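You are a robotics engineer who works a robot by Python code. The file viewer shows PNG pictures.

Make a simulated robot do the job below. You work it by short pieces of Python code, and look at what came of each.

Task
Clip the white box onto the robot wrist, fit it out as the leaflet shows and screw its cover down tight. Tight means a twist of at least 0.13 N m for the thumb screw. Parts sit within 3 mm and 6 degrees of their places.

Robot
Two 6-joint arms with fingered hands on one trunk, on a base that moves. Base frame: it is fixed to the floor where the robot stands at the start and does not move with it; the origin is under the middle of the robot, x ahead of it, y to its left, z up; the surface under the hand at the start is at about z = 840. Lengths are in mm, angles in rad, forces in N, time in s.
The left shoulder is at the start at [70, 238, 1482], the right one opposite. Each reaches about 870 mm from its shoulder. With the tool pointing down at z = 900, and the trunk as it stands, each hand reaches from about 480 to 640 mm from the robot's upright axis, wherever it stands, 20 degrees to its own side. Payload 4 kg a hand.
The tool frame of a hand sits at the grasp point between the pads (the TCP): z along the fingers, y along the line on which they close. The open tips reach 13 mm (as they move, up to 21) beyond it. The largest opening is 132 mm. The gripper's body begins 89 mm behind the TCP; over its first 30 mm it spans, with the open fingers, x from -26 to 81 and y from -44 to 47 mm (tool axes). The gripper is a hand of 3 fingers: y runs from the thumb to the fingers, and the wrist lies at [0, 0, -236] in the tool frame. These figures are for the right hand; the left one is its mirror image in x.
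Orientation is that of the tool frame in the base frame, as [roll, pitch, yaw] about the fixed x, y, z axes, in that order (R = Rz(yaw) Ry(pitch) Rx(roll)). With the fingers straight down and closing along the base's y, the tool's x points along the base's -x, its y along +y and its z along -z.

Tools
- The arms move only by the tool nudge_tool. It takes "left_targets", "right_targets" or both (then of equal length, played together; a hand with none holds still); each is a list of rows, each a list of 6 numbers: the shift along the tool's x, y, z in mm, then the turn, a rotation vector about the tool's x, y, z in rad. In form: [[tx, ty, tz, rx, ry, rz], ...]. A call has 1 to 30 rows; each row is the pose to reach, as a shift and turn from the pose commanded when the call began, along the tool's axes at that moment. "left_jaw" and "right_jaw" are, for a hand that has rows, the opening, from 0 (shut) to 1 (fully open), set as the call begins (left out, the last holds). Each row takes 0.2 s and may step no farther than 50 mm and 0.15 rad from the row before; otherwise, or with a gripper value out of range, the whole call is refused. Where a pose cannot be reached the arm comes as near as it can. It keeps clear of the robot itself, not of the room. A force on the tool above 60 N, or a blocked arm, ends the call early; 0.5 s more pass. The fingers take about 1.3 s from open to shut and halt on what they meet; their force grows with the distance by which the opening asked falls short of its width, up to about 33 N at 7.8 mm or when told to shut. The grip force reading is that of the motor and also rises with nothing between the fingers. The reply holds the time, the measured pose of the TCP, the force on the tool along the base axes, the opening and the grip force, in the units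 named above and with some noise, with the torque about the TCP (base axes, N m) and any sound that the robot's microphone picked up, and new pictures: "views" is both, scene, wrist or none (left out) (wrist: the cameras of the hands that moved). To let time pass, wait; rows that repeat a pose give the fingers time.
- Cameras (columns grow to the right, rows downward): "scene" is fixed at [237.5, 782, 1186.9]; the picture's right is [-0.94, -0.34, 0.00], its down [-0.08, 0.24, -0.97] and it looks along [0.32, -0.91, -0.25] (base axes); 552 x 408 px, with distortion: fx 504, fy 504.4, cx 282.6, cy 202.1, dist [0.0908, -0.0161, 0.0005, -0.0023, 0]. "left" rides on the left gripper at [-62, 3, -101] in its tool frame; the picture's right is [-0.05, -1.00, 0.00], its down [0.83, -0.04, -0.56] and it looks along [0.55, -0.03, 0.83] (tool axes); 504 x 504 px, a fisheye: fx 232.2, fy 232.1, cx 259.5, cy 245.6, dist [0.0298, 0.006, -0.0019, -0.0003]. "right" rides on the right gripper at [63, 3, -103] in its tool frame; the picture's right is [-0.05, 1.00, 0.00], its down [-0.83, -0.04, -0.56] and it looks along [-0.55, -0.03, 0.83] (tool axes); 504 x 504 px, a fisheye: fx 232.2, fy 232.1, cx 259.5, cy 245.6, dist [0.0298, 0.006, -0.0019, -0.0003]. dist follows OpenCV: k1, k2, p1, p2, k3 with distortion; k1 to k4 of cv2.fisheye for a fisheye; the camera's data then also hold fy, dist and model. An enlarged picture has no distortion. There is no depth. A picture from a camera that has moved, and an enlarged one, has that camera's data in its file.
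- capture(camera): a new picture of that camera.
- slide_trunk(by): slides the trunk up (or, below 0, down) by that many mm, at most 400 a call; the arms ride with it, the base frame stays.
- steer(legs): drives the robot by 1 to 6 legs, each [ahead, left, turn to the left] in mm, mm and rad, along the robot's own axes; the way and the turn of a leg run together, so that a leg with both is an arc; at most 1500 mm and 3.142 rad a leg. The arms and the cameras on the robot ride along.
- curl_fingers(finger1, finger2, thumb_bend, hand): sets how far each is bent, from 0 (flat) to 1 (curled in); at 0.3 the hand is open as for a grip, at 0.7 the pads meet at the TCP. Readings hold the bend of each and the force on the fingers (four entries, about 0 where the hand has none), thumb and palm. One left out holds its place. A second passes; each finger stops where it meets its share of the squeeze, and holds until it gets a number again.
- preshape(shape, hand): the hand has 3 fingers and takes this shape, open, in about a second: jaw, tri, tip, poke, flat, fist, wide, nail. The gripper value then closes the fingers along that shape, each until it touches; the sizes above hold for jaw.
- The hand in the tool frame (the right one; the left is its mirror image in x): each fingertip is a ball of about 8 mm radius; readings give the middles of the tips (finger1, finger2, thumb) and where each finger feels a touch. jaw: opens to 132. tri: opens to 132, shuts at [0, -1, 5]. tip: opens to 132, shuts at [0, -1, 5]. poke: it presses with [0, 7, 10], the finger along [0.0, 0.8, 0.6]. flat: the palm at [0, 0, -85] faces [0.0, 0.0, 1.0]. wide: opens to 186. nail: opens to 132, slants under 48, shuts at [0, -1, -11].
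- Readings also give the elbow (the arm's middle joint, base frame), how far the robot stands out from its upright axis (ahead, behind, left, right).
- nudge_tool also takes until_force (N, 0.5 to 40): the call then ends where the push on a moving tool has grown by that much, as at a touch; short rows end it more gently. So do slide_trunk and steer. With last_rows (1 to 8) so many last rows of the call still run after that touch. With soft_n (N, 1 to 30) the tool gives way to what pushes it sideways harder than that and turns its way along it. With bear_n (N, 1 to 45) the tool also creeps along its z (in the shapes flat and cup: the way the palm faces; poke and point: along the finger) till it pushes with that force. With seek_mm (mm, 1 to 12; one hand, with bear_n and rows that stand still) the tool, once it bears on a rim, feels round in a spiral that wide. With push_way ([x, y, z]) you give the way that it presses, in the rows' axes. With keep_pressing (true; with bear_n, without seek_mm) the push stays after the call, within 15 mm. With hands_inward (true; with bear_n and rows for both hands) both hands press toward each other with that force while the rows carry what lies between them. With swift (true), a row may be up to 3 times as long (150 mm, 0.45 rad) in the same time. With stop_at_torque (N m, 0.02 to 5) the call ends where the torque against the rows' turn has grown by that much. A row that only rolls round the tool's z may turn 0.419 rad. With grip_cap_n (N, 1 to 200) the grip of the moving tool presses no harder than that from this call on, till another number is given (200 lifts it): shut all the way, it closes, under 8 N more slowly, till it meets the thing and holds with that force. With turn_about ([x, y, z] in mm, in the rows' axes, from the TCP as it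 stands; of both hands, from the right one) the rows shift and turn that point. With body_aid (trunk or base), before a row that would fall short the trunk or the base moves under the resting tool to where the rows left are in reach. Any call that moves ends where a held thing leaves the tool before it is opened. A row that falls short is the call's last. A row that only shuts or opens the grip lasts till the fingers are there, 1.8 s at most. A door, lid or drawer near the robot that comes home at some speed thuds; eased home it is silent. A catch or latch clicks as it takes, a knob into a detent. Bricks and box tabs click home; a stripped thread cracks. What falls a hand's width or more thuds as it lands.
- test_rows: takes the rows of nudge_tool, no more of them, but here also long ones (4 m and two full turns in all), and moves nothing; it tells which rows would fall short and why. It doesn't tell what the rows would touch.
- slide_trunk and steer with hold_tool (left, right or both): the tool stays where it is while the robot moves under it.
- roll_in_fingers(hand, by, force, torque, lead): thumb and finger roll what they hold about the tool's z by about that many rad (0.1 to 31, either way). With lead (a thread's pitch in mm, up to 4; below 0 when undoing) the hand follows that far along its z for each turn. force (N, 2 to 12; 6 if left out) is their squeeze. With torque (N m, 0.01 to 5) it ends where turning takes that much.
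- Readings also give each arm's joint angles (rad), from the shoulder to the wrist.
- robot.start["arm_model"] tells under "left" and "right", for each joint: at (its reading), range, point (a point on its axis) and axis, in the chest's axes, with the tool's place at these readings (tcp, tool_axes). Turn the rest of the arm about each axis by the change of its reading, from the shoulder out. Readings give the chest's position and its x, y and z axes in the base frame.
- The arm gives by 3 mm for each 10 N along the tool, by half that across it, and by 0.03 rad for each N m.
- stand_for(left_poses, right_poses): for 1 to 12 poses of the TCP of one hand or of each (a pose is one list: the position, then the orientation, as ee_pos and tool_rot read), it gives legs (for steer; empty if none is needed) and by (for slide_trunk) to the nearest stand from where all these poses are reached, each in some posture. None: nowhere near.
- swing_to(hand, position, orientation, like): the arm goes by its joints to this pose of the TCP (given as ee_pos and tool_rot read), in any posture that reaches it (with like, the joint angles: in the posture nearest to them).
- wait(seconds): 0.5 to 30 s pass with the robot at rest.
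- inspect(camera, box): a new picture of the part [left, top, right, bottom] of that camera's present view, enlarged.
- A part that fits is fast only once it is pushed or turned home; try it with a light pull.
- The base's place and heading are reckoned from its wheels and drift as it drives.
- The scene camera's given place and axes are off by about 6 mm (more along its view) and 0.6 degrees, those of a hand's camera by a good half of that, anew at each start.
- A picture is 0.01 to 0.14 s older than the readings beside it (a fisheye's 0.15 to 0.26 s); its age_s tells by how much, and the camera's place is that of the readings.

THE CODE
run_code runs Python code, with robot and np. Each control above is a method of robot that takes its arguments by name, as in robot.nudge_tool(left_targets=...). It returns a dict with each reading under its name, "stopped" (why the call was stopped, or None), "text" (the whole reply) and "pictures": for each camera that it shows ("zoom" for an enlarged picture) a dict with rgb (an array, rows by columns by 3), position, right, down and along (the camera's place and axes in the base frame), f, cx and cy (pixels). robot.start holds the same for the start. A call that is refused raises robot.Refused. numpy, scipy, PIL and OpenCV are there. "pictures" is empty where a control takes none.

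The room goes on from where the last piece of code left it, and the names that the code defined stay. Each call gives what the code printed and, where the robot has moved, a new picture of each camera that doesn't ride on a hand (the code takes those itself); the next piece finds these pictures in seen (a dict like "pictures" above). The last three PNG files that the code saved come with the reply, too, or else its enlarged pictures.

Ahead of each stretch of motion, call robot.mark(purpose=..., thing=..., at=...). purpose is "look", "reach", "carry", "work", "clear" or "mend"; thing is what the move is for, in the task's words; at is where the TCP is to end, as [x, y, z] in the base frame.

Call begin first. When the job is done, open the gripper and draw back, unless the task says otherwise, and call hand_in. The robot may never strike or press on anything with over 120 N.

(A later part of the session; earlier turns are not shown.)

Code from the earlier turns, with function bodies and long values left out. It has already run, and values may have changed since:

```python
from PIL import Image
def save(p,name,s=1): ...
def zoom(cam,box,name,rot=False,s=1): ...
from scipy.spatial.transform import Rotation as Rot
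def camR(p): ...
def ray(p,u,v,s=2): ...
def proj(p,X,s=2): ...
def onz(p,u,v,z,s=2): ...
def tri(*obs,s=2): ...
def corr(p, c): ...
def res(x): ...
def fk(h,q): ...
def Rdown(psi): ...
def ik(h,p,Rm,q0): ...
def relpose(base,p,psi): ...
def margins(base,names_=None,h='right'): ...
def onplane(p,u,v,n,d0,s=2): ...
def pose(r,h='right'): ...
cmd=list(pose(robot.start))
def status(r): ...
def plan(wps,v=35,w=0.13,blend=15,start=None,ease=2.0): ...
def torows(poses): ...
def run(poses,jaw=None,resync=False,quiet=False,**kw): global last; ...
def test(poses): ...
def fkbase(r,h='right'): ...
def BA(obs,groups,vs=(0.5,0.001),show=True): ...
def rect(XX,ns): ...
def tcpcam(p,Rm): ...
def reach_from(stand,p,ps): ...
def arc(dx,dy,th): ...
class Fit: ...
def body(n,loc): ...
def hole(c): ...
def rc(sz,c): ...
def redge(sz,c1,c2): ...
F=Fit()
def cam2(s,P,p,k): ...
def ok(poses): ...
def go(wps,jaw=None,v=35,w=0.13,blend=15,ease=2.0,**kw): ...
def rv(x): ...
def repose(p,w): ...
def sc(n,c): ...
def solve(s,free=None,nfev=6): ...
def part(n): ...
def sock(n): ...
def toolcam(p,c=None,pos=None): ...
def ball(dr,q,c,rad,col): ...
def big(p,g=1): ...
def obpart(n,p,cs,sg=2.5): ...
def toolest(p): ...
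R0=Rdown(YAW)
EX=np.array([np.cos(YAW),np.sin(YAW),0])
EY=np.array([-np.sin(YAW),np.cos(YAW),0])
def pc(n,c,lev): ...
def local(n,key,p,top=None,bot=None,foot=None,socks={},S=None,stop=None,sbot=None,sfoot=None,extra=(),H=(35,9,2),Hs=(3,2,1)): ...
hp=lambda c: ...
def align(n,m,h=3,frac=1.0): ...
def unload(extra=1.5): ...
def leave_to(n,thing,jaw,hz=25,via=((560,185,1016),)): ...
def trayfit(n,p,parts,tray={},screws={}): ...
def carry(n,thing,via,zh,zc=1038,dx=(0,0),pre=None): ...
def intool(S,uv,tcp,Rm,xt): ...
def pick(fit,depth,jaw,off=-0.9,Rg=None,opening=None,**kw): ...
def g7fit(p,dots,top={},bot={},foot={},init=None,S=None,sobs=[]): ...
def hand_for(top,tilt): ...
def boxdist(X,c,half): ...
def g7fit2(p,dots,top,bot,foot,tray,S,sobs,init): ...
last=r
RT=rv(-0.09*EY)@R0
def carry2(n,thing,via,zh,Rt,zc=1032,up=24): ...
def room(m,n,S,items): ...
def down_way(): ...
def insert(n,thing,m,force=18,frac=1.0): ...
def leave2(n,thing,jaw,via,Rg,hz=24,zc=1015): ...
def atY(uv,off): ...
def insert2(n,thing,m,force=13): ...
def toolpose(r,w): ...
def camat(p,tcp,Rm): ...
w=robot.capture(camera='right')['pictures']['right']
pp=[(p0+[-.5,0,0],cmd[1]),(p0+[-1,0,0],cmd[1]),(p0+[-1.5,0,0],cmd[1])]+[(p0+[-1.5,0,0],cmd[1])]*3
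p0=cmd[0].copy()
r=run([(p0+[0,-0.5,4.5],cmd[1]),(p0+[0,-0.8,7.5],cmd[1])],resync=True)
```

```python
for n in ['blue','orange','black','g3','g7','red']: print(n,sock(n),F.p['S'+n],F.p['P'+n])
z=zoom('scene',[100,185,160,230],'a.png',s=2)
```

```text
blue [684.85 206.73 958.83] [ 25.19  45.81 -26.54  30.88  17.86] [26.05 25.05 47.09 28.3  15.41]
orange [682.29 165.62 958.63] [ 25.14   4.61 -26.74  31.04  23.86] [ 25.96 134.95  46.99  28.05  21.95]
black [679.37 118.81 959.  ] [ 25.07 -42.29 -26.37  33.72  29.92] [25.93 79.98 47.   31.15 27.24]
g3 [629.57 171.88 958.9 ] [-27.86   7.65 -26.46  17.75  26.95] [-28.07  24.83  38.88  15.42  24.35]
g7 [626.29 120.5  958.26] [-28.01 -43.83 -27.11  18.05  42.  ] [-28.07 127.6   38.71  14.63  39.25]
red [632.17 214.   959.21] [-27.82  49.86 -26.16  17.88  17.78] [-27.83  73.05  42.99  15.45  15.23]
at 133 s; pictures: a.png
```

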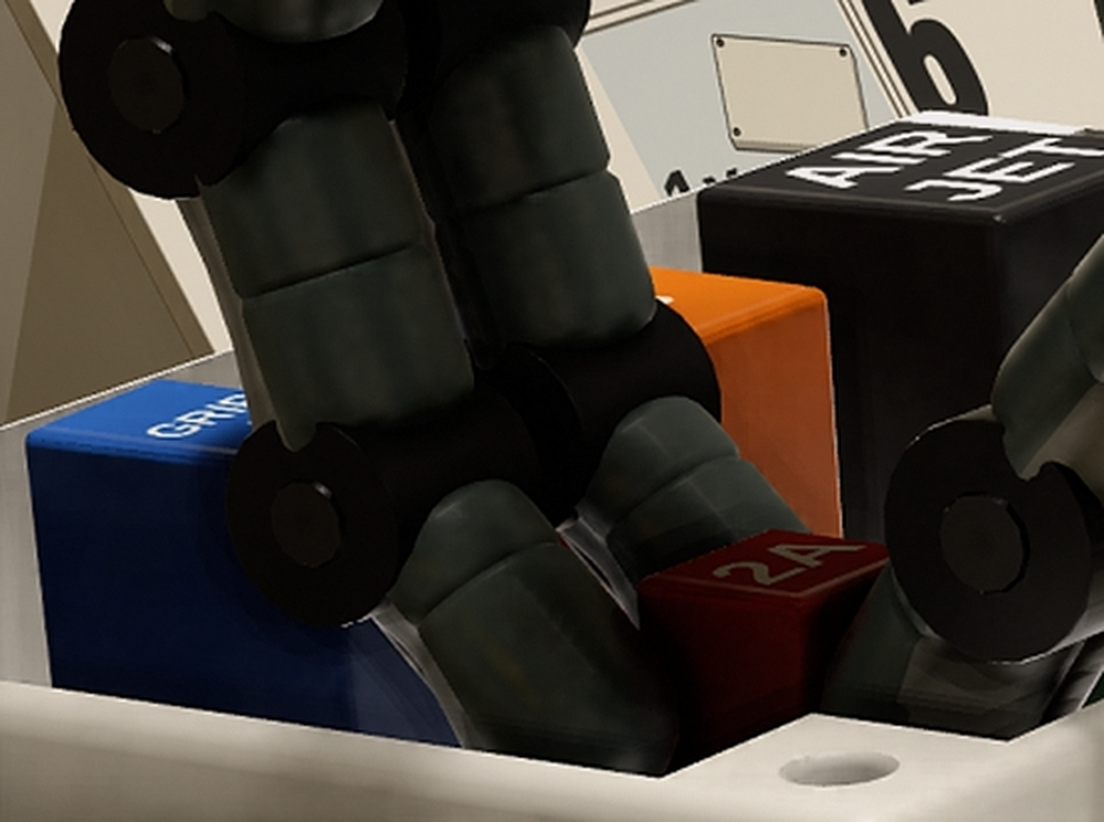

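```python
p0=cmd[0].copy(); R_=cmd[1]
pb=np.r_[sock('black')[:2],993.0]
pp=[(p0+[-.3,0,2],R_),(p0+[-.6,0,4],R_),(p0+[-.6,0,11],R_)]
pp+=plan([(np.r_[p0[:2]+[-.6,0],1022],R_),(pb+[-8,15,31],R0),(pb+[0,0,27],R0)],v=30,blend=8,start=pp[-1],ease=1.5)
ok(pp); r=run(pp,jaw=16.5/132,views='wrist'); w=r['pictures']['right']; save(w,'b.png',2)
print(r['right_fingertips'])
z=zoom('scene',[80,170,200,260],'a.png',s=2)
```

```text
t=135.7 stop=None pos=[ 680.4  116.2 1018.3] psi=-3.31 tilt=[4.87 4.73] meas-cmd=[ 1.03 -2.61 -1.7 ] [ 4.72 -4.88  3.19] F=[-0.2, -0.4, 0.2] M=[-0.03, -0.01, -0.01] w=16.8 gf=0.0 ff=[0.0, 0.0, 0.0, 0.0, 0.0, 0.0]
   > right joints allow a turn about the tool's z of: [2.443, -3.316]
[[12.2, 16.2, 4.5], [-11.3, 15.7, 4.9], [-0.2, -18.0, 4.1]]
at 136 s; pictures: scene, b.png, a.png
```

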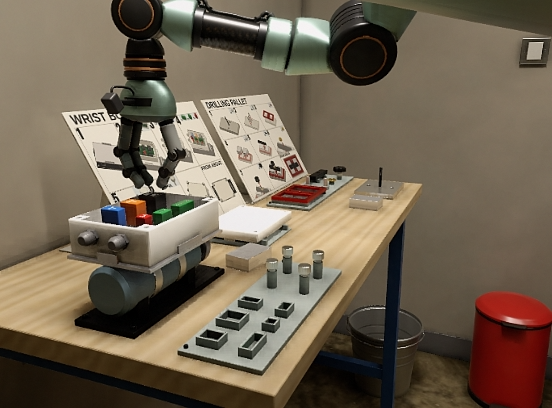

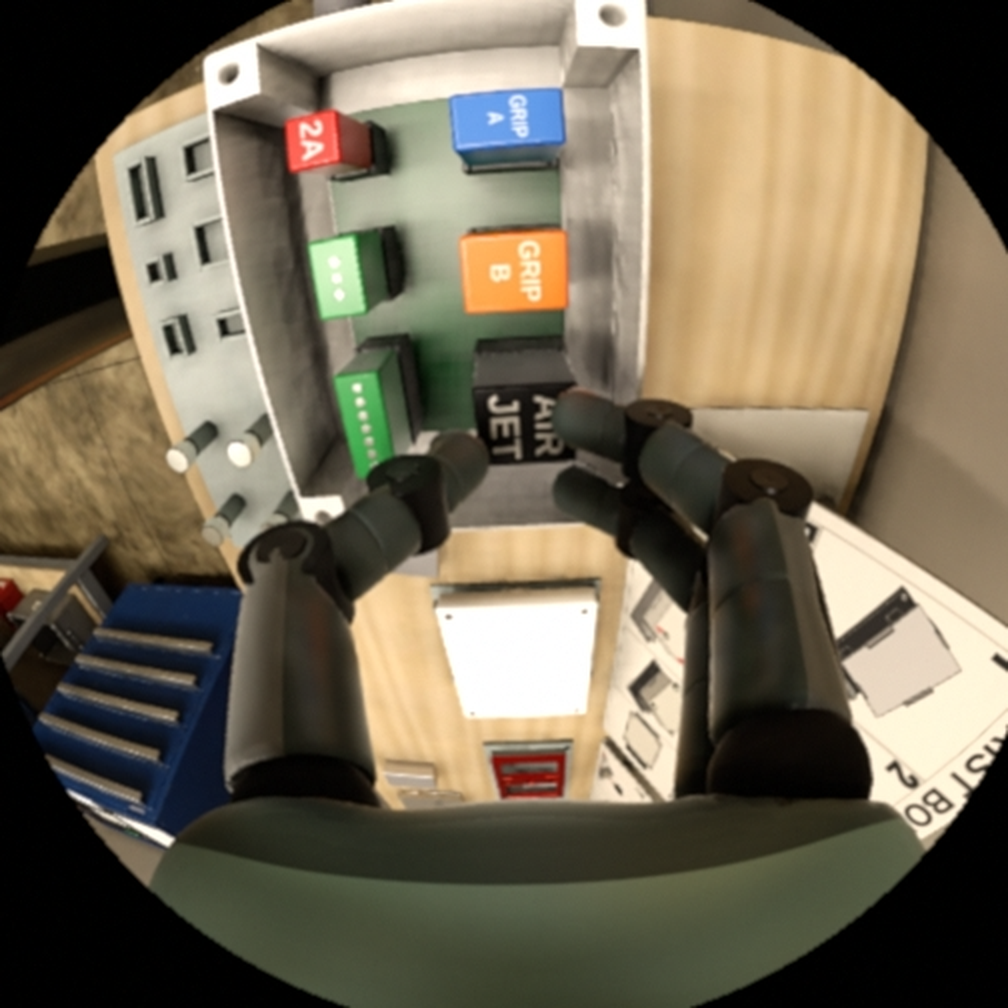

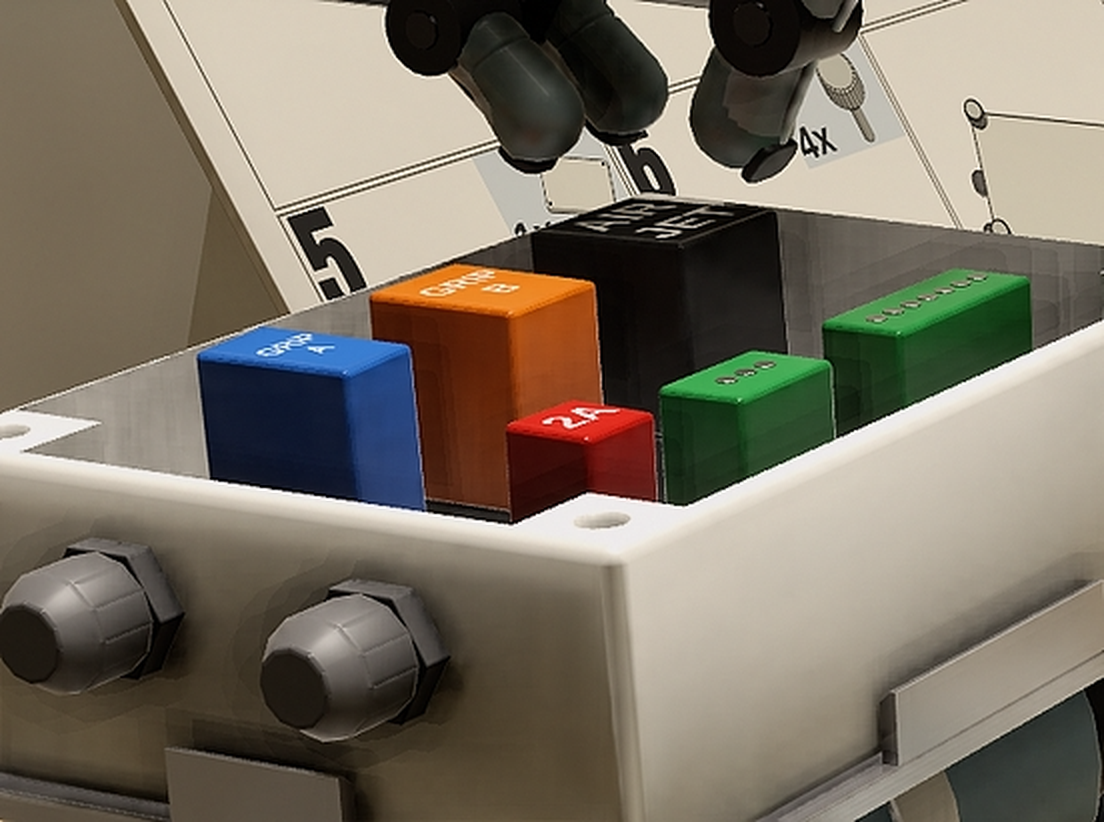

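```python
cs=F.cam(F.p,z,'S')
from PIL import ImageDraw
im=Image.open('a.png').convert('RGB'); d=ImageDraw.Draw(im)
H={'blue':993,'orange':993,'black':993,'g3':985,'g7':985,'red':989}
for n,h in H.items():
    c=np.r_[sock(n)[:2],h]; a,b=F.p['P'+n][3:5]/2
    pts=[2*np.array(proj(cs,c+sx*a*EX+sy*b*EY)).ravel() for sx,sy in [(1,1),(-1,1),(-1,-1),(1,-1)]]
    print(n,np.round(pts,0).tolist())
    for q in pts: d.ellipse([q[0]-2,q[1]-2,q[0]+2,q[1]+2],fill=(255,0,255))
im.save('a.png')
print(2*np.array(proj(cs,np.r_[sock('black')[:2],993]))-2*np.array(proj(cs,np.r_[sock('black')[:2],994])))
z2=zoom('right',[215,150,305,240],'c.png',s=2)
```

```text
blue [[403.0, 702.0], [698.0, 743.0], [832.0, 693.0], [541.0, 655.0]]
orange [[735.0, 588.0], [1019.0, 625.0], [1191.0, 562.0], [913.0, 527.0]]
black [[1070.0, 466.0], [1374.0, 503.0], [1566.0, 432.0], [1269.0, 398.0]]
g3 [[1317.0, 779.0], [1481.0, 801.0], [1664.0, 724.0], [1503.0, 703.0]]
g7 [[1651.0, 646.0], [1801.0, 665.0], [2062.0, 555.0], [1916.0, 537.0]]
red [[1002.0, 854.0], [1173.0, 877.0], [1300.0, 825.0], [1132.0, 802.0]]
[[ 0.68 11.33]]
at 136 s; pictures: a.png, c.png
```

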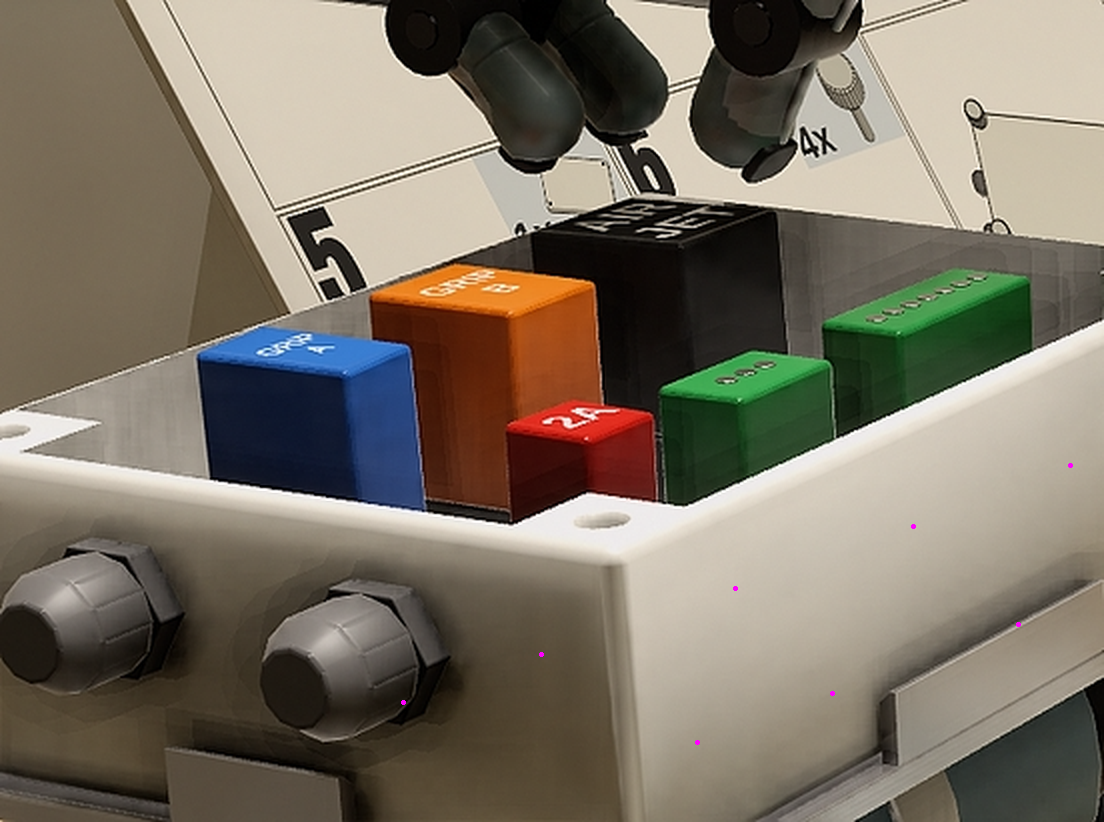

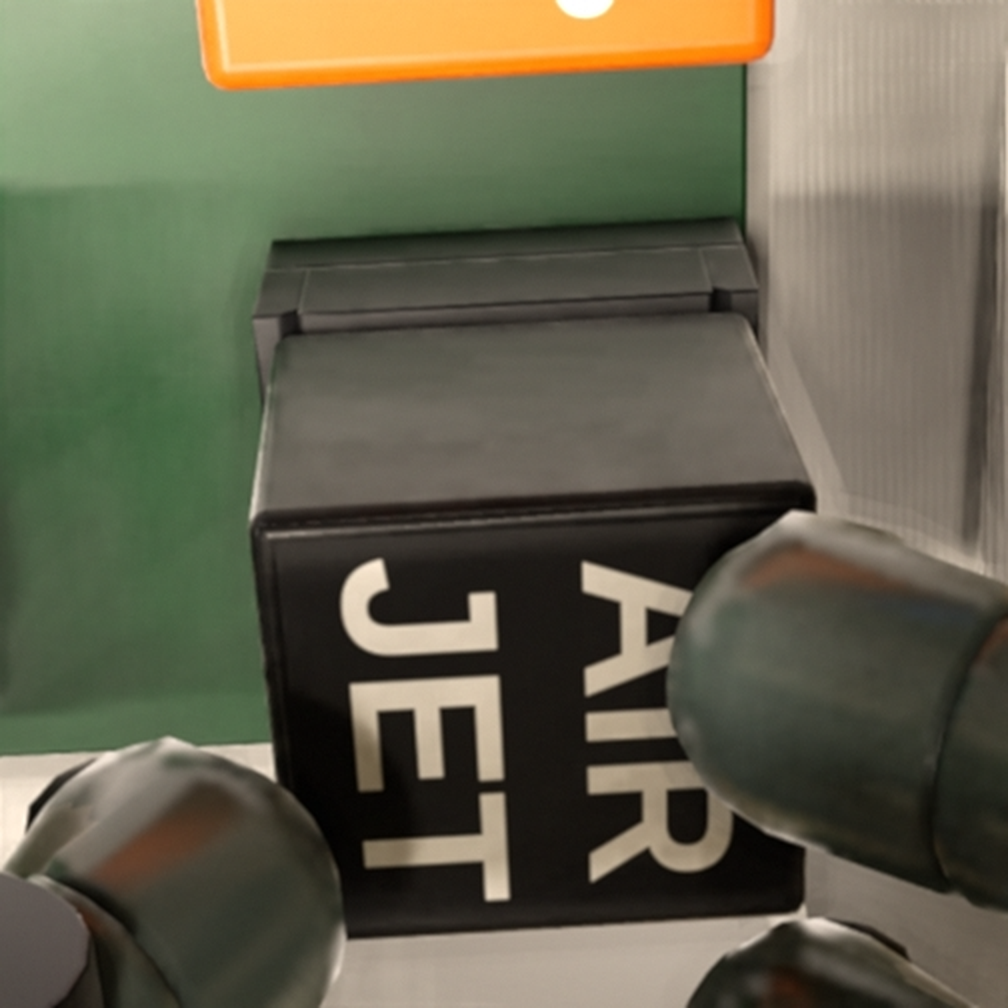

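```python
p0=cmd[0].copy()
robot.mark(purpose='mend',thing='black relay',at=[679,118.8,1005])
t1=p0+[-1.0,1.8,0]
pp=[(p0+[-.5,.9,-3],R0),(t1+[0,0,-6],R0),(t1+[0,0,-9],R0),(t1+[0,0,-12],R0),(t1+[0,0,-15],R0),(t1+[0,0,-18],R0)]
r=run(pp,jaw=0.01,until_force=4)
print(r['right_fingertips'],r['right_touch'])
z=zoom('scene',[80,170,200,260],'a.png',s=2)
```

```text
t=137.2 stop=stopped in row 5 (right hand): the force on the tool changed by as much as was asked; the commanded pose now lies on the row's line, as far along as the tool got pos=[ 679.3  119.4 1008.6] psi=-3.43 tilt=[4.76 2.72] meas-cmd=[ 0.93 -1.21  6.6 ] [ 2.72 -4.77  1.2 ] F=[1.3, -0.4, 0.5] M=[0.0, 0.0, -0.02] w=0.0 gf=17.0 ff=[0.1, 0.0, 0.0, 0.0, 0.0, 0.0]
   > right joints allow a turn about the tool's z of: [2.443, -3.316]
   > stopped in row 5 (right hand): the force on the tool changed by as much as was asked; the commanded pose now lies on the row's line, as far along as the tool got
Traceback (most recent call last):
  File "code99", line 6, in <module>
    print(r['right_fingertips'],r['right_touch'])
                                ~^^^^^^^^^^^^^^^
KeyError: 'right_touch'
at 137 s; pictures: scene
```

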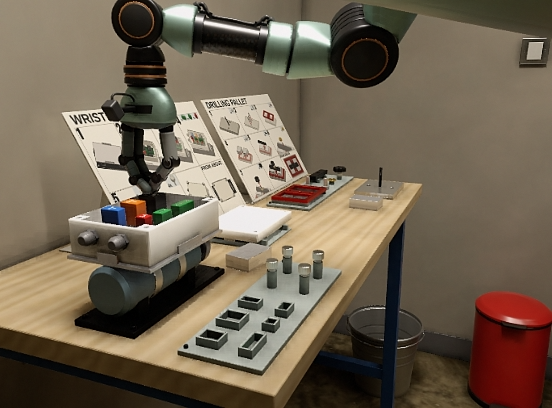

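```python
p0=cmd[0].copy()
r=run([(p0,R0)]*6,bear_n=18,push_way=down_way())
print(r['right_fingertips'],r.get('right_touch'))
z=zoom('scene',[80,170,200,260],'a.png',s=2)
```

```text
t=138.8 stop=None pos=[ 676.9  120.  1006.9] psi=-3.37 tilt=[13.57 -0.8 ] meas-cmd=[-2.4  0.6 -1.7] [ -0.81 -13.57   2.2 ] F=[-3.2, -3.4, 18.3] M=[-0.02, 0.04, -0.02] w=0.0 gf=18.0 ff=[0.1, 0.0, 0.0, 0.0, 0.0, 0.0]
   > right joints allow a turn about the tool's z of: [2.443, -3.316]
[[12.3, 2.8, 4.7], [-12.4, 3.1, 4.2], [-0.5, -1.0, 1.7]] None
at 139 s; pictures: scene, a.png
```

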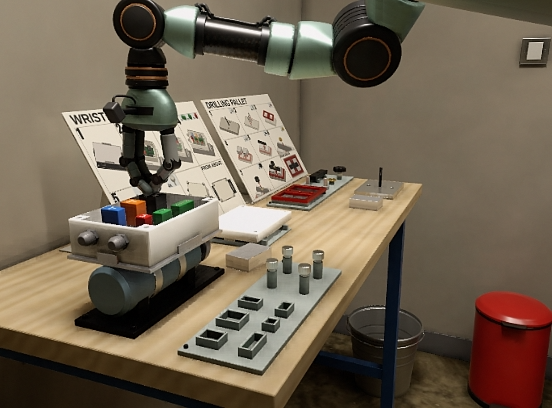

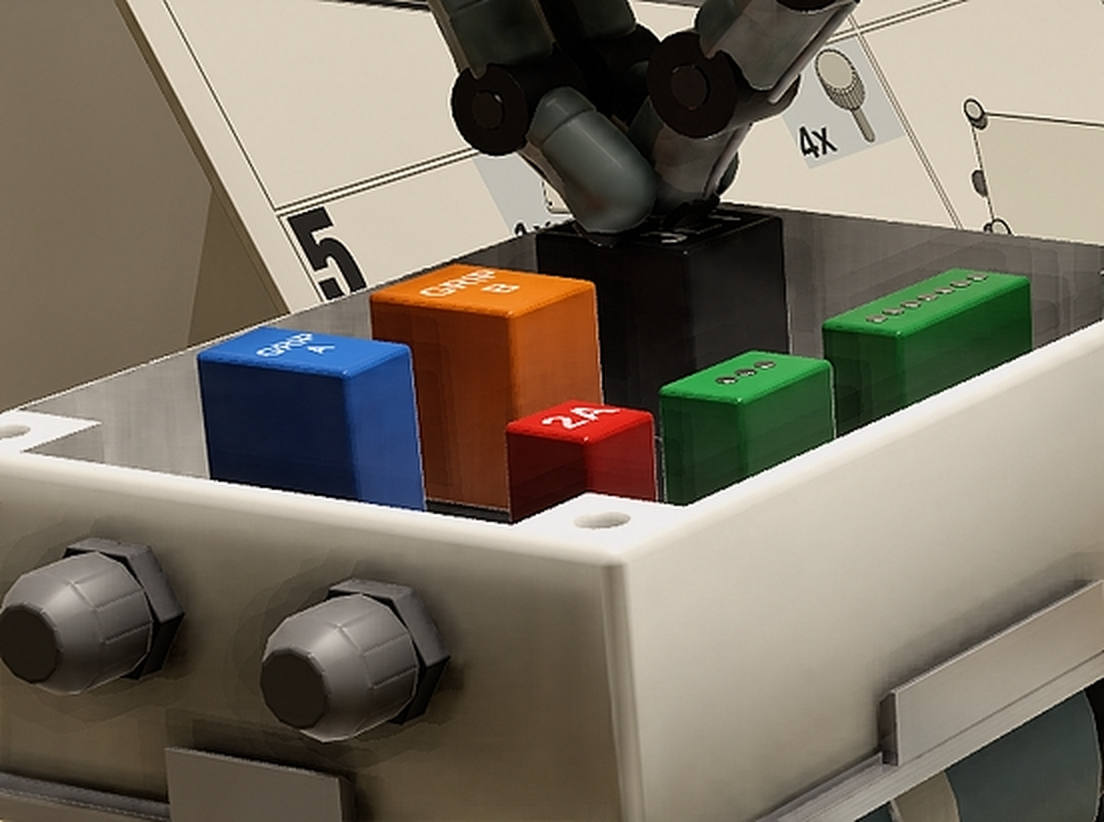

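```python
z=zoom('scene',[205,195,305,270],'a.png',s=2)
cc=body('cover',[0,0,0])(F.p); print(cc,F.p['cover'])
for zz in [1040,1000,950,900,868]:
    for nm,Rm in [('R0',R0),('RT',RT)]:
        t=robot.test_rows(right_targets=torows([(np.array([679,119,1040.]),R0),(np.r_[cc[:2],1040],Rm),(np.r_[cc[:2],zz],Rm)]))['text'].split('\n')
        print(zz,nm,t[:3])
print(last['right_joint angles'])
```

```text
[ 647.06 -182.12  874.73] [ 647.06 -182.12  874.73   -0.06]
1040 R0 ['every row is in reach', 'right fingertips at the last pose, as now bent (base frame): [[651.0, -171.0, 1026.0], [650.0, -195.0, 1026.0], [647.0, -182.0, 1028.0]]']
1040 RT ["right hand would fall short: row 2 (row 2: the arm can't take that pose from this posture; short by 22.0 mm and 0.0 rad; the last pose is in reach with the trunk moved by -450.0 mm; with body_aid the robot looks for a place from which the rows are in reach)", 'right fingertips at the last pose, as now bent (base frame): [[652.0, -171.0, 1026.0], [650.0, -195.0, 1026.0], [647.0, -182.0, 1028.0]]']
1000 R0 ['every row is in reach', 'right fingertips at the last pose, as now bent (base frame): [[652.0, -171.0, 986.0], [650.0, -195.0, 986.0], [647.0, -182.0, 988.0]]']
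1000 RT ["right hand would fall short: row 2 (row 2: the arm can't take that pose from this posture; short by 22.0 mm and 0.0 rad; another posture of the arm reaches the last pose; with body_aid the robot looks for a place from which the rows are in reach)", 'right fingertips at the last pose, as now bent (base frame): [[652.0, -171.0, 986.0], [650.0, -195.0, 986.0], [647.0, -182.0, 988.0]]']
950 R0 ['every row is in reach', 'right fingertips at the last pose, as now bent (base frame): [[652.0, -170.0, 936.0], [650.0, -194.0, 936.0], [647.0, -182.0, 938.0]]']
950 RT ["right hand would fall short: row 2 (row 2: the arm can't take that pose from this posture; short by 22.0 mm and 0.0 rad; another posture of the arm reaches the last pose; with body_aid the robot looks for a place from which the rows are in reach)", 'right fingertips at the last pose, as now bent (base frame): [[652.0, -170.0, 936.0], [651.0, -194.0, 936.0], [647.0, -182.0, 938.0]]']
900 R0 ['every row is in reach', 'right fingertips at the last pose, as now bent (base frame): [[652.0, -170.0, 886.0], [650.0, -194.0, 886.0], [647.0, -182.0, 888.0]]']
900 RT ["right hand would fall short: row 2 (row 2: the arm can't take that pose from this posture; short by 22.0 mm and 0.0 rad; another posture of the arm reaches the last pose; with body_aid the robot looks for a place from which the rows are in reach)", 'right fingertips at the last pose, as now bent (base frame): [[652.0, -170.0, 886.0], [651.0, -194.0, 886.0], [647.0, -182.0, 888.0]]']
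868 R0 ['right hand would fall short: row 3 (row 3: the arm is stretched; short by 11.0 mm and 0.0 rad; the last pose is in reach with the trunk moved by -100.0 mm; with body_aid the robot looks for a place from which the rows are in reach)', 'right fingertips at the last pose, as now bent (base frame): [[652.0, -170.0, 854.0], [650.0, -194.0, 854.0], [647.0, -182.0, 856.0]]']
868 RT ["right hand would fall short: row 2 (row 2: the arm can't take that pose from this posture; short by 22.0 mm and 0.0 rad; another posture of the arm reaches the last pose; with body_aid the robot looks for a place from which the rows are in reach)", 'right fingertips at the last pose, as now bent (base frame): [[652.0, -170.0, 854.0], [651.0, -194.0, 854.0], [647.0, -182.0, 856.0]]']
[0.25, 0.522, 0.0, 1.463, 0.506, -1.717, 0.452]
at 139 s; pictures: scene, a.png
```

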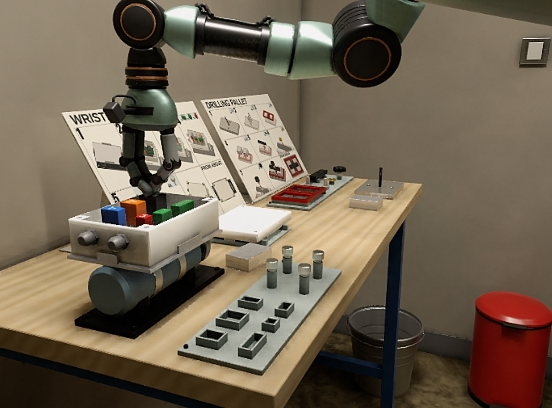

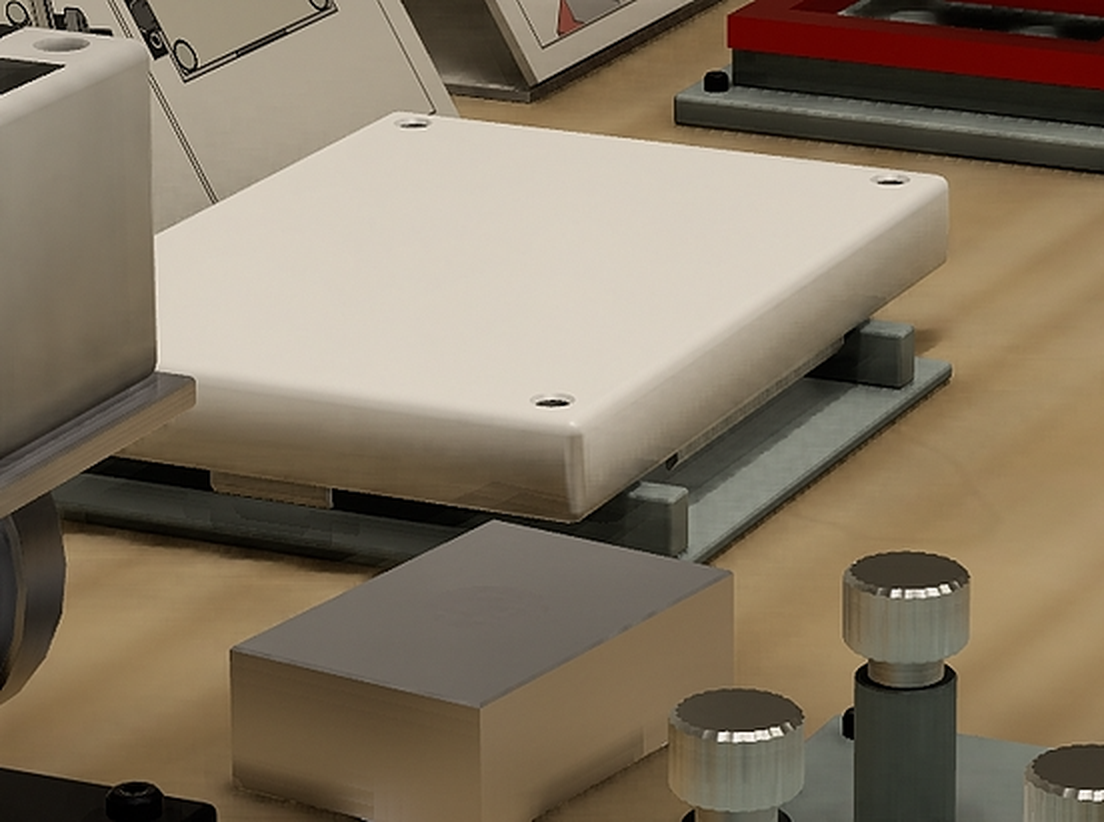

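```python
ch0=np.array(last['chest position']); b0=np.array(last['robot x, y, heading']); q0=np.array(last['right_joint angles'])
print(ch0,b0,last['trunk travel left (down, up)'])
def qat(p,Rm,dx=0,dy=0,dh=0,dz=0):
    h=b0[2]+dh; Rc=rv([0,0,h]); off=rv([0,0,-b0[2]])@(ch0-np.r_[b0[:2],0])
    c=np.r_[b0[0]+dx,b0[1]+dy,0]+Rc@off+[0,0,dz]
    return ik('right',Rc.T@(np.array(p,float)-c),Rc.T@Rm,q0)
print(qat(pose(last)[0],pose(last)[1]),q0)
HO={c:body('boxP',hole(c))(F.p) for c in ['NL','FL','FR','NR']}; print(HO)
SC={k:F.p[k][:3] for k in ['sc1','sc2','sc3','sc4']}; print(SC)
T={'cov':[647,-182,868],'covup':[657,162,1035]}
for c in HO: T[c]=np.r_[HO[c][:2],1062]
for k in SC: T[k]=np.r_[SC[k][:2],890]; T[k+'u']=np.r_[SC[k][:2],950]
np.set_printoptions(precision=2,suppress=True,linewidth=160)
for k,p in T.items(): print(k,*qat(p,R0))
```

```text
[  54.4  297.9 1482.5] [ 53.4  295.     0.45] [-927.0, 13.0]
(array([ 0.26,  0.51,  0.  ,  1.44,  0.49, -1.71,  0.44]), np.float64(3.081556635091809e-13)) [ 0.25  0.52  0.    1.46  0.51 -1.72  0.45]
{'NL': array([606.88, 245.74, 985.37]), 'FL': array([716.67, 239.05, 985.37]), 'FR': array([706.95,  79.35, 985.37]), 'NR': array([597.15,  86.03, 985.37])}
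{'sc1': array([496.43,  77.19, 892.66]), 'sc2': array([492.37,  11.78, 892.67]), 'sc3': array([441.54,  80.24, 892.64]), 'sc4': array([437.59,  15.74, 892.61])}
cov [ 0.47  0.78  0.    0.19  0.83 -0.99 -0.45] 4.600362054970306
covup [ 0.28  0.42  0.    1.57  0.42 -1.85  0.51] 1.4945587570418146e-13
NL [ 0.26  0.16  0.    1.75  0.18 -2.01  0.54] 4.353638883403182
FL [ 0.58  0.23  0.    1.26  0.2  -1.85  0.43] 2.351286651909014e-13
FR [ 0.36  0.64  0.    1.4   0.6  -1.79  0.4 ] 2.7391336718796324e-13
NR [-0.04  0.83  0.    1.88  0.84 -1.74  0.73] 2.895588386396318e-13
sc1 [-0.35  0.54  0.    1.74  0.51 -1.37  0.6 ] 3.173335472952604e-13
sc1u [-0.4   0.7   0.    1.94  0.64 -1.46  0.74] 2.469993151539152e-13
sc2 [-0.48  0.75  0.    1.71  0.71 -1.2   0.61] 2.6481616853549083e-12
sc2u [-0.6   1.02  0.    1.9   0.87 -1.17  0.81] 4.0746226278371796e-13
sc3 [-0.51  0.52  0.    1.88  0.46 -1.34  0.66] 3.3837160650389327e-13
sc3u [-0.57  0.7   0.    2.08  0.58 -1.41  0.83] 1.1238792910110067e-13
sc4 [-0.65  0.76  0.    1.85  0.65 -1.14  0.72] 3.5788506968916416e-13
sc4u [-0.81  1.11  0.    2.05  0.8  -1.05  1.  ] 1.9926533781424332e-12
at 139 s; pictures: none, as the robot has not moved
```

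```python
def marg(dx,dy,dh,dz,keys=('cov','NL','FL','NR','sc1','sc4u','sc3u')):
    out={}
    for k in keys:
        q,e=qat(T[k],R0,dx,dy,dh,dz)
        out[k]=(e,q[1],q[3],q[5])
    return out
res=[]
for dx in [-40,-20,0]:
  for dy in [0,-30,-60,-90,-120]:
    for dh in [0,0.08,-0.08]:
        o=marg(dx,dy,dh,10,('cov','NL','FL'))
        m=min((o['cov'][2]-0.35)/3,o['NL'][3]+2.007,(o['NL'][1]+0.17)/2,(o['FL'][2]-.4)/3)-sum(v[0] for v in o.values())*.02
        res.append((m,dx,dy,dh,o['cov'][2],o['NL'][3],o['NL'][1],o['FL'][2]))
res.sort(reverse=True)
for x in res[:12]: print(np.array(x))
print(robot.stand_for(right_poses=[list(T[k])+list(Rot.from_matrix(R0).as_euler('xyz')) for k in ['cov','covup','NL','FL','FR','NR','sc1','sc4','sc4u']])['text'])
```

```text
[   0.07  -20.   -120.      0.08    0.75   -1.94   -0.03    0.97]
[   0.07  -40.   -120.      0.08    0.55   -1.91    0.      0.81]
[  0.05 -20.   -90.     0.     0.54  -1.93  -0.07   0.91]
[  0.05 -20.   -90.     0.08   0.63  -1.96   0.05   1.05]
[   0.04    0.   -120.      0.08    0.89   -1.96   -0.06    1.1 ]
[  0.04   0.   -90.     0.     0.74  -1.95  -0.1    1.05]
[  0.03   0.   -60.     0.     0.6   -1.98  -0.02   1.13]
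[  0.02   0.   -90.     0.08   0.79  -1.98   0.02   1.18]
[  0.02 -20.   -60.     0.08   0.42  -1.97   0.13   1.12]
[   0.02  -40.   -120.      0.      0.41   -1.87   -0.1     0.59]
[   0.02  -20.   -120.      0.      0.67   -1.9    -0.13    0.8 ]
[  0.02   0.   -60.    -0.08   0.49  -1.94  -0.14   1.  ]
legs: [[-150.0, -225.0, 0.0], [0.0, 0.0, 0.524]]
by: 0.0
at 139 s; pictures: scene
```

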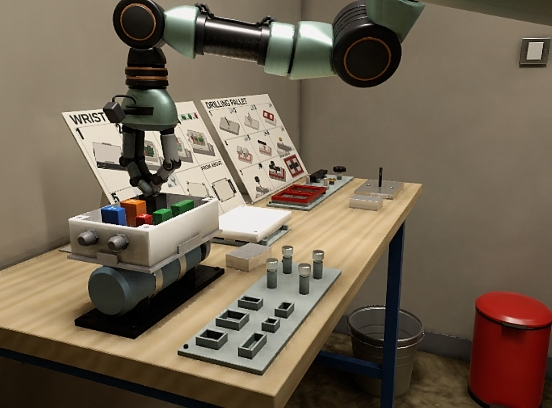

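```python
p0=cmd[0].copy()
robot.mark(purpose='clear',thing='black relay',at=[668,90,1055])
r=go([(p0+[0,0,30],R0),(np.array([668,90,1060.]),R0)],jaw=0.6,v=35,blend=10,ease=1.5,grip_cap_n=200)
robot.mark(purpose='reach',thing='cover',at=[655,10,1055])
r=robot.preshape(shape='wide',hand='right'); print(r['right_fingertips'],r['right_grip_width'])
pS0=robot.capture(camera='right')['pictures']['right']; rS0=r; save(pS0,'b.png',2)
zS0=zoom('scene',[60,165,230,285],'a.png',s=2)
```

```text
t=140.2 stop=None pos=[ 668.7   88.8 1050. ] psi=-3.54 tilt=[2.65 0.84] meas-cmd=[  0.7  -1.2 -10. ] [ 0.84 -2.65 -0.8 ] F=[0.2, -0.2, -0.2] M=[-0.02, -0.01, -0.01] w=77.7 gf=0.0 ff=[0.0, 0.1, 0.0, 0.0, 0.0, 0.0]
   > right joints allow a turn about the tool's z of: [2.443, -3.491]
[[12.1, 100.8, -11.5], [-11.4, 100.1, -10.0], [0.1, -98.6, -13.1]] 184.9
at 141 s; pictures: scene, b.png, a.png
```

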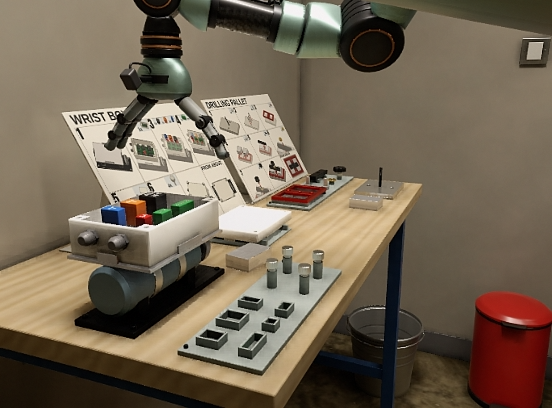

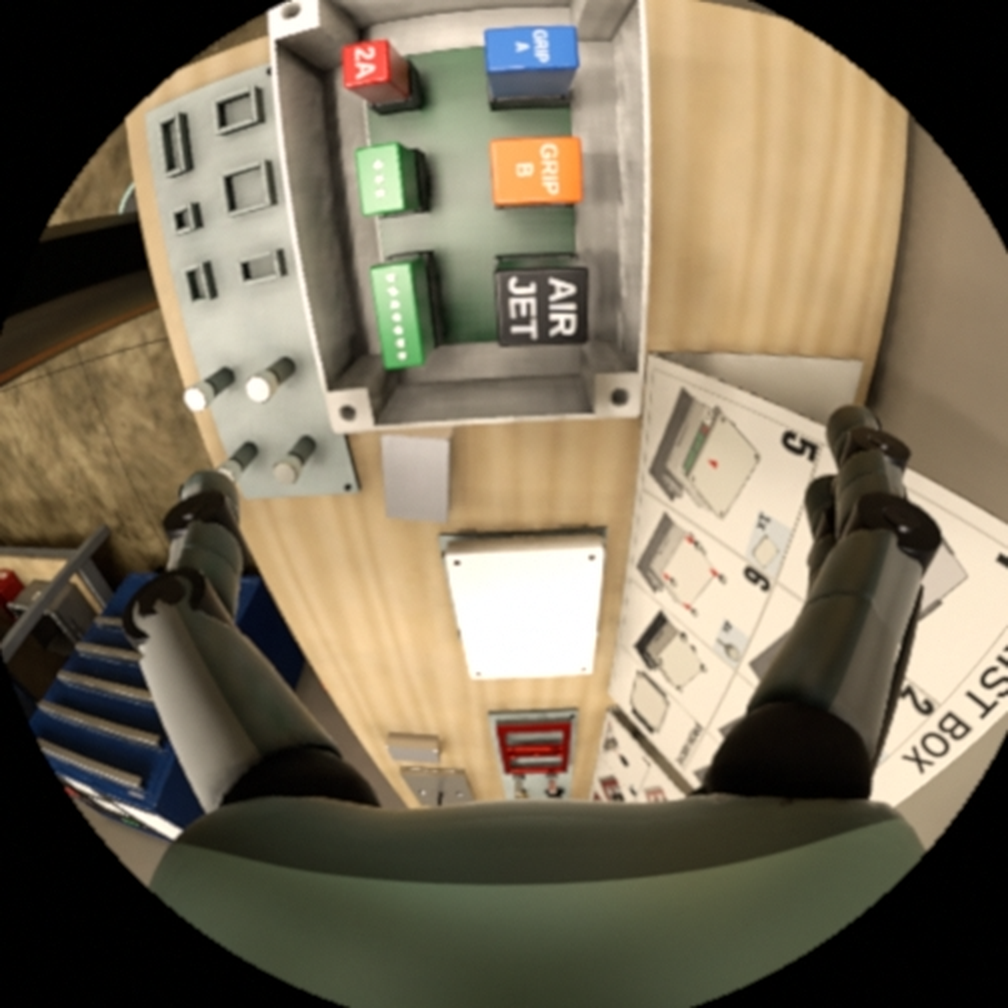

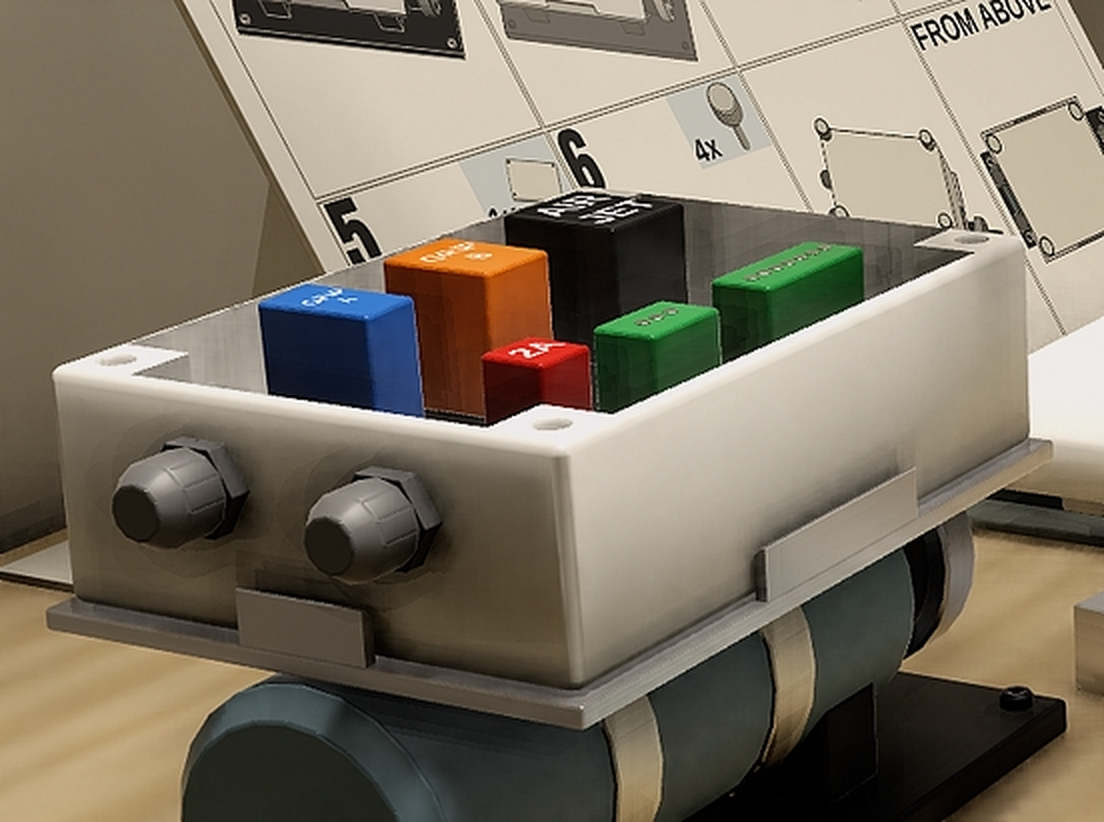

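```python
cmd[0]=pose(r)[0]
z1=robot.inspect(camera='right',box=[300,170,420,290])['pictures']['zoom']; Image.fromarray(z1['rgb']).resize((1008,1008),Image.LANCZOS).rotate(90).save('a.png')
z2=robot.inspect(camera='right',box=[295,250,415,370])['pictures']['zoom']; Image.fromarray(z2['rgb']).resize((1008,1008),Image.LANCZOS).rotate(90).save('b.png')
z3=zoom('scene',[95,100,245,212],'c.png',s=2)
```

```text
at 141 s; pictures: a.png, b.png, c.png
```

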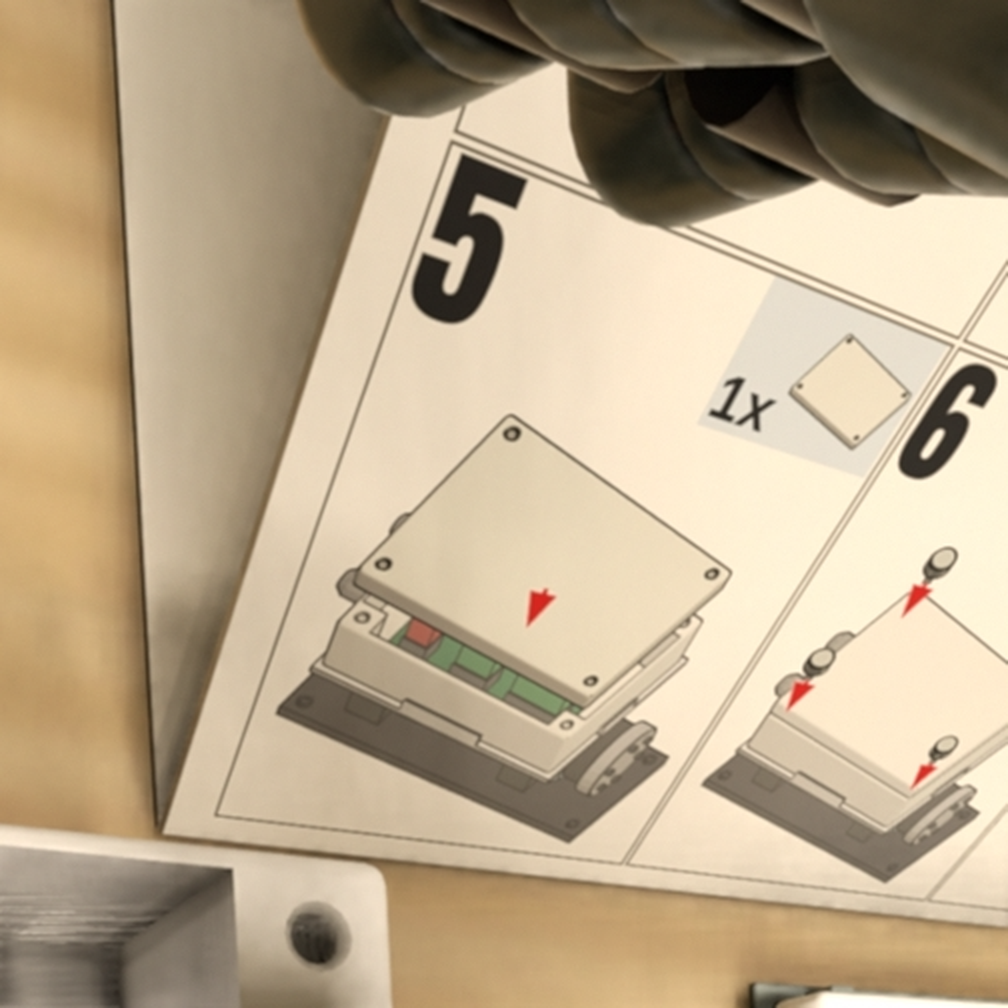

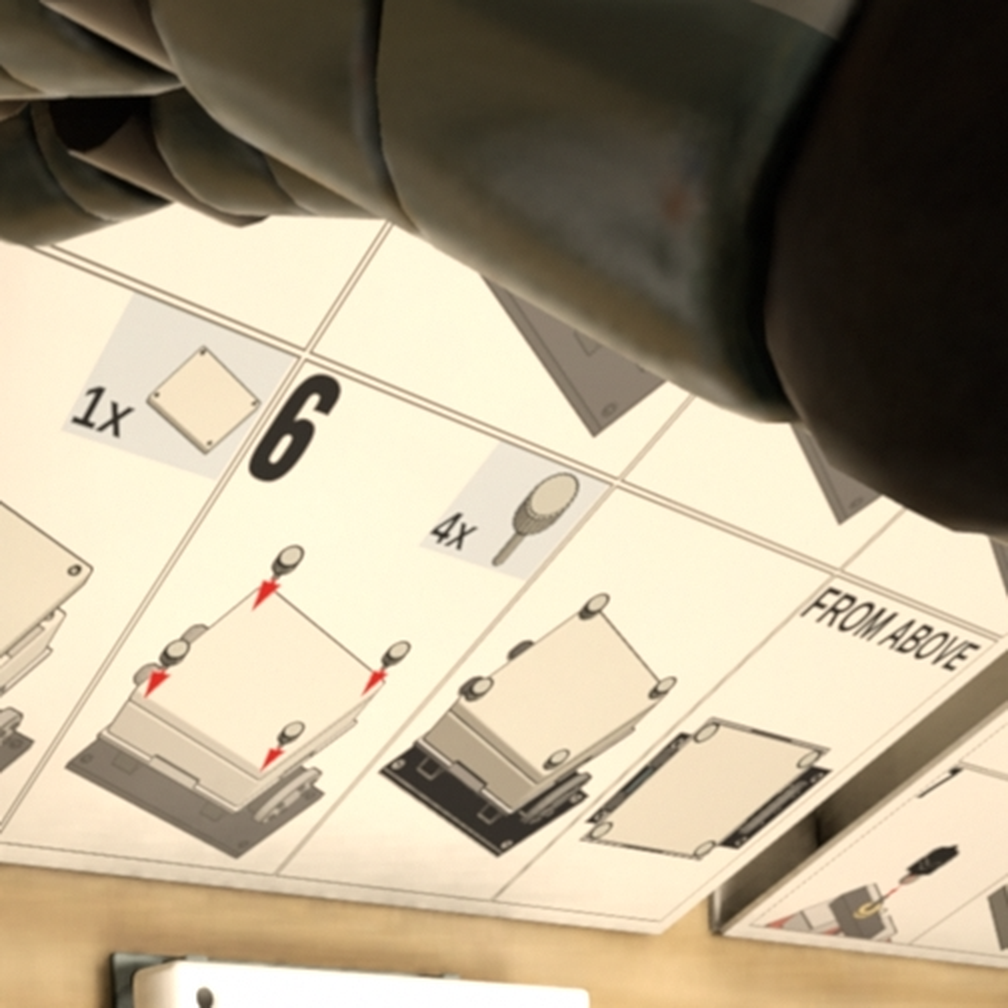

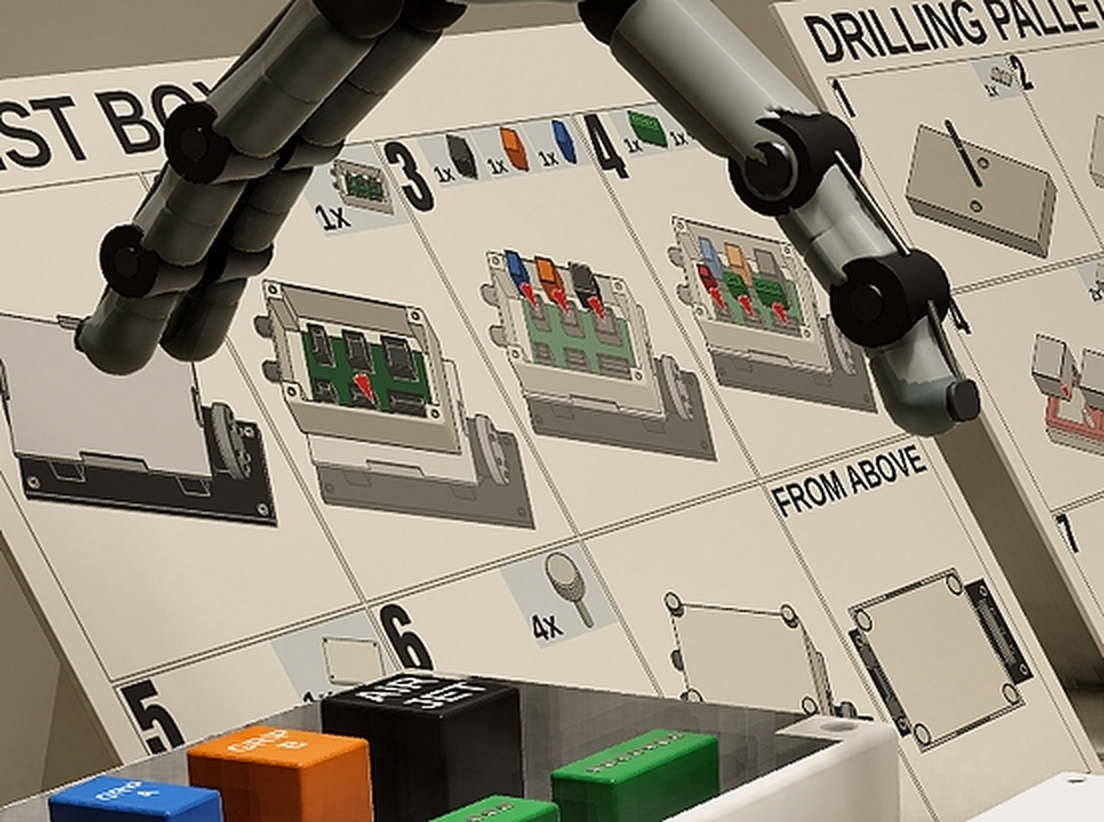

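```python
tp,Rm=toolpose(rS0,pS0); cq=camat(pS0,tp,Rm)
for uv in [(650,353),(630,560),(608,700)]: print(onz(cq,*uv,840))
for uv in [(457,562),(592,558),(583,670),(478,670)]: print(onz(cq,*uv,874.7))
for uv in [(347,411),(619,397)]: print(onz(cq,*uv,985.4))
h=0.445; d=np.array([-20,-110.]); hm=h+0.025
leg=[float(np.cos(hm)*d[0]+np.sin(hm)*d[1]),float(-np.sin(hm)*d[0]+np.cos(hm)*d[1]),0.05]; print(leg)
robot.mark(purpose='reach',thing='cover',at=[659,10,1050])
r=robot.steer(legs=[leg]); last=r; status(r); print(r['robot x, y, heading'],r['trunk travel left (down, up)'])
cmd[0]=pose(r)[0]; cmd[1]=rv([0,0,r['robot x, y, heading'][2]-b0[2]])@R0
pS1=robot.capture(camera='right')['pictures']['right']; rS1=r; save(pS1,'b.png',2)
```

```text
[756.95  48.8  840.  ]
[ 745.17 -146.01  840.  ]
[ 729.67 -395.43  840.  ]
[595.71 -98.   874.7 ]
[ 705.47 -106.56  874.7 ]
[ 695.1  -266.17  874.7 ]
[ 586.35 -252.03  874.7 ]
[595.94  86.08 985.4 ]
[705.79  78.57 985.4 ]
[-67.64885715560409, -89.01478599390482, 0.05]
t=142.9 stop=None pos=[ 656.5    4.2 1049.9] psi=-0.73 tilt=[4.64 3.94] meas-cmd=[-11.7 -84.2  -0.2] [ 3.83 -4.74 48.19] F=[0.3, -0.1, -0.3] M=[0.0, 0.0, -0.02] w=185.7 gf=0.0 ff=[0.1, 0.0, 0.0, 0.0, 0.0, 0.0]
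[32.9, 186.4, 0.499] [-927.0, 13.0]
at 143 s; pictures: scene, b.png
```

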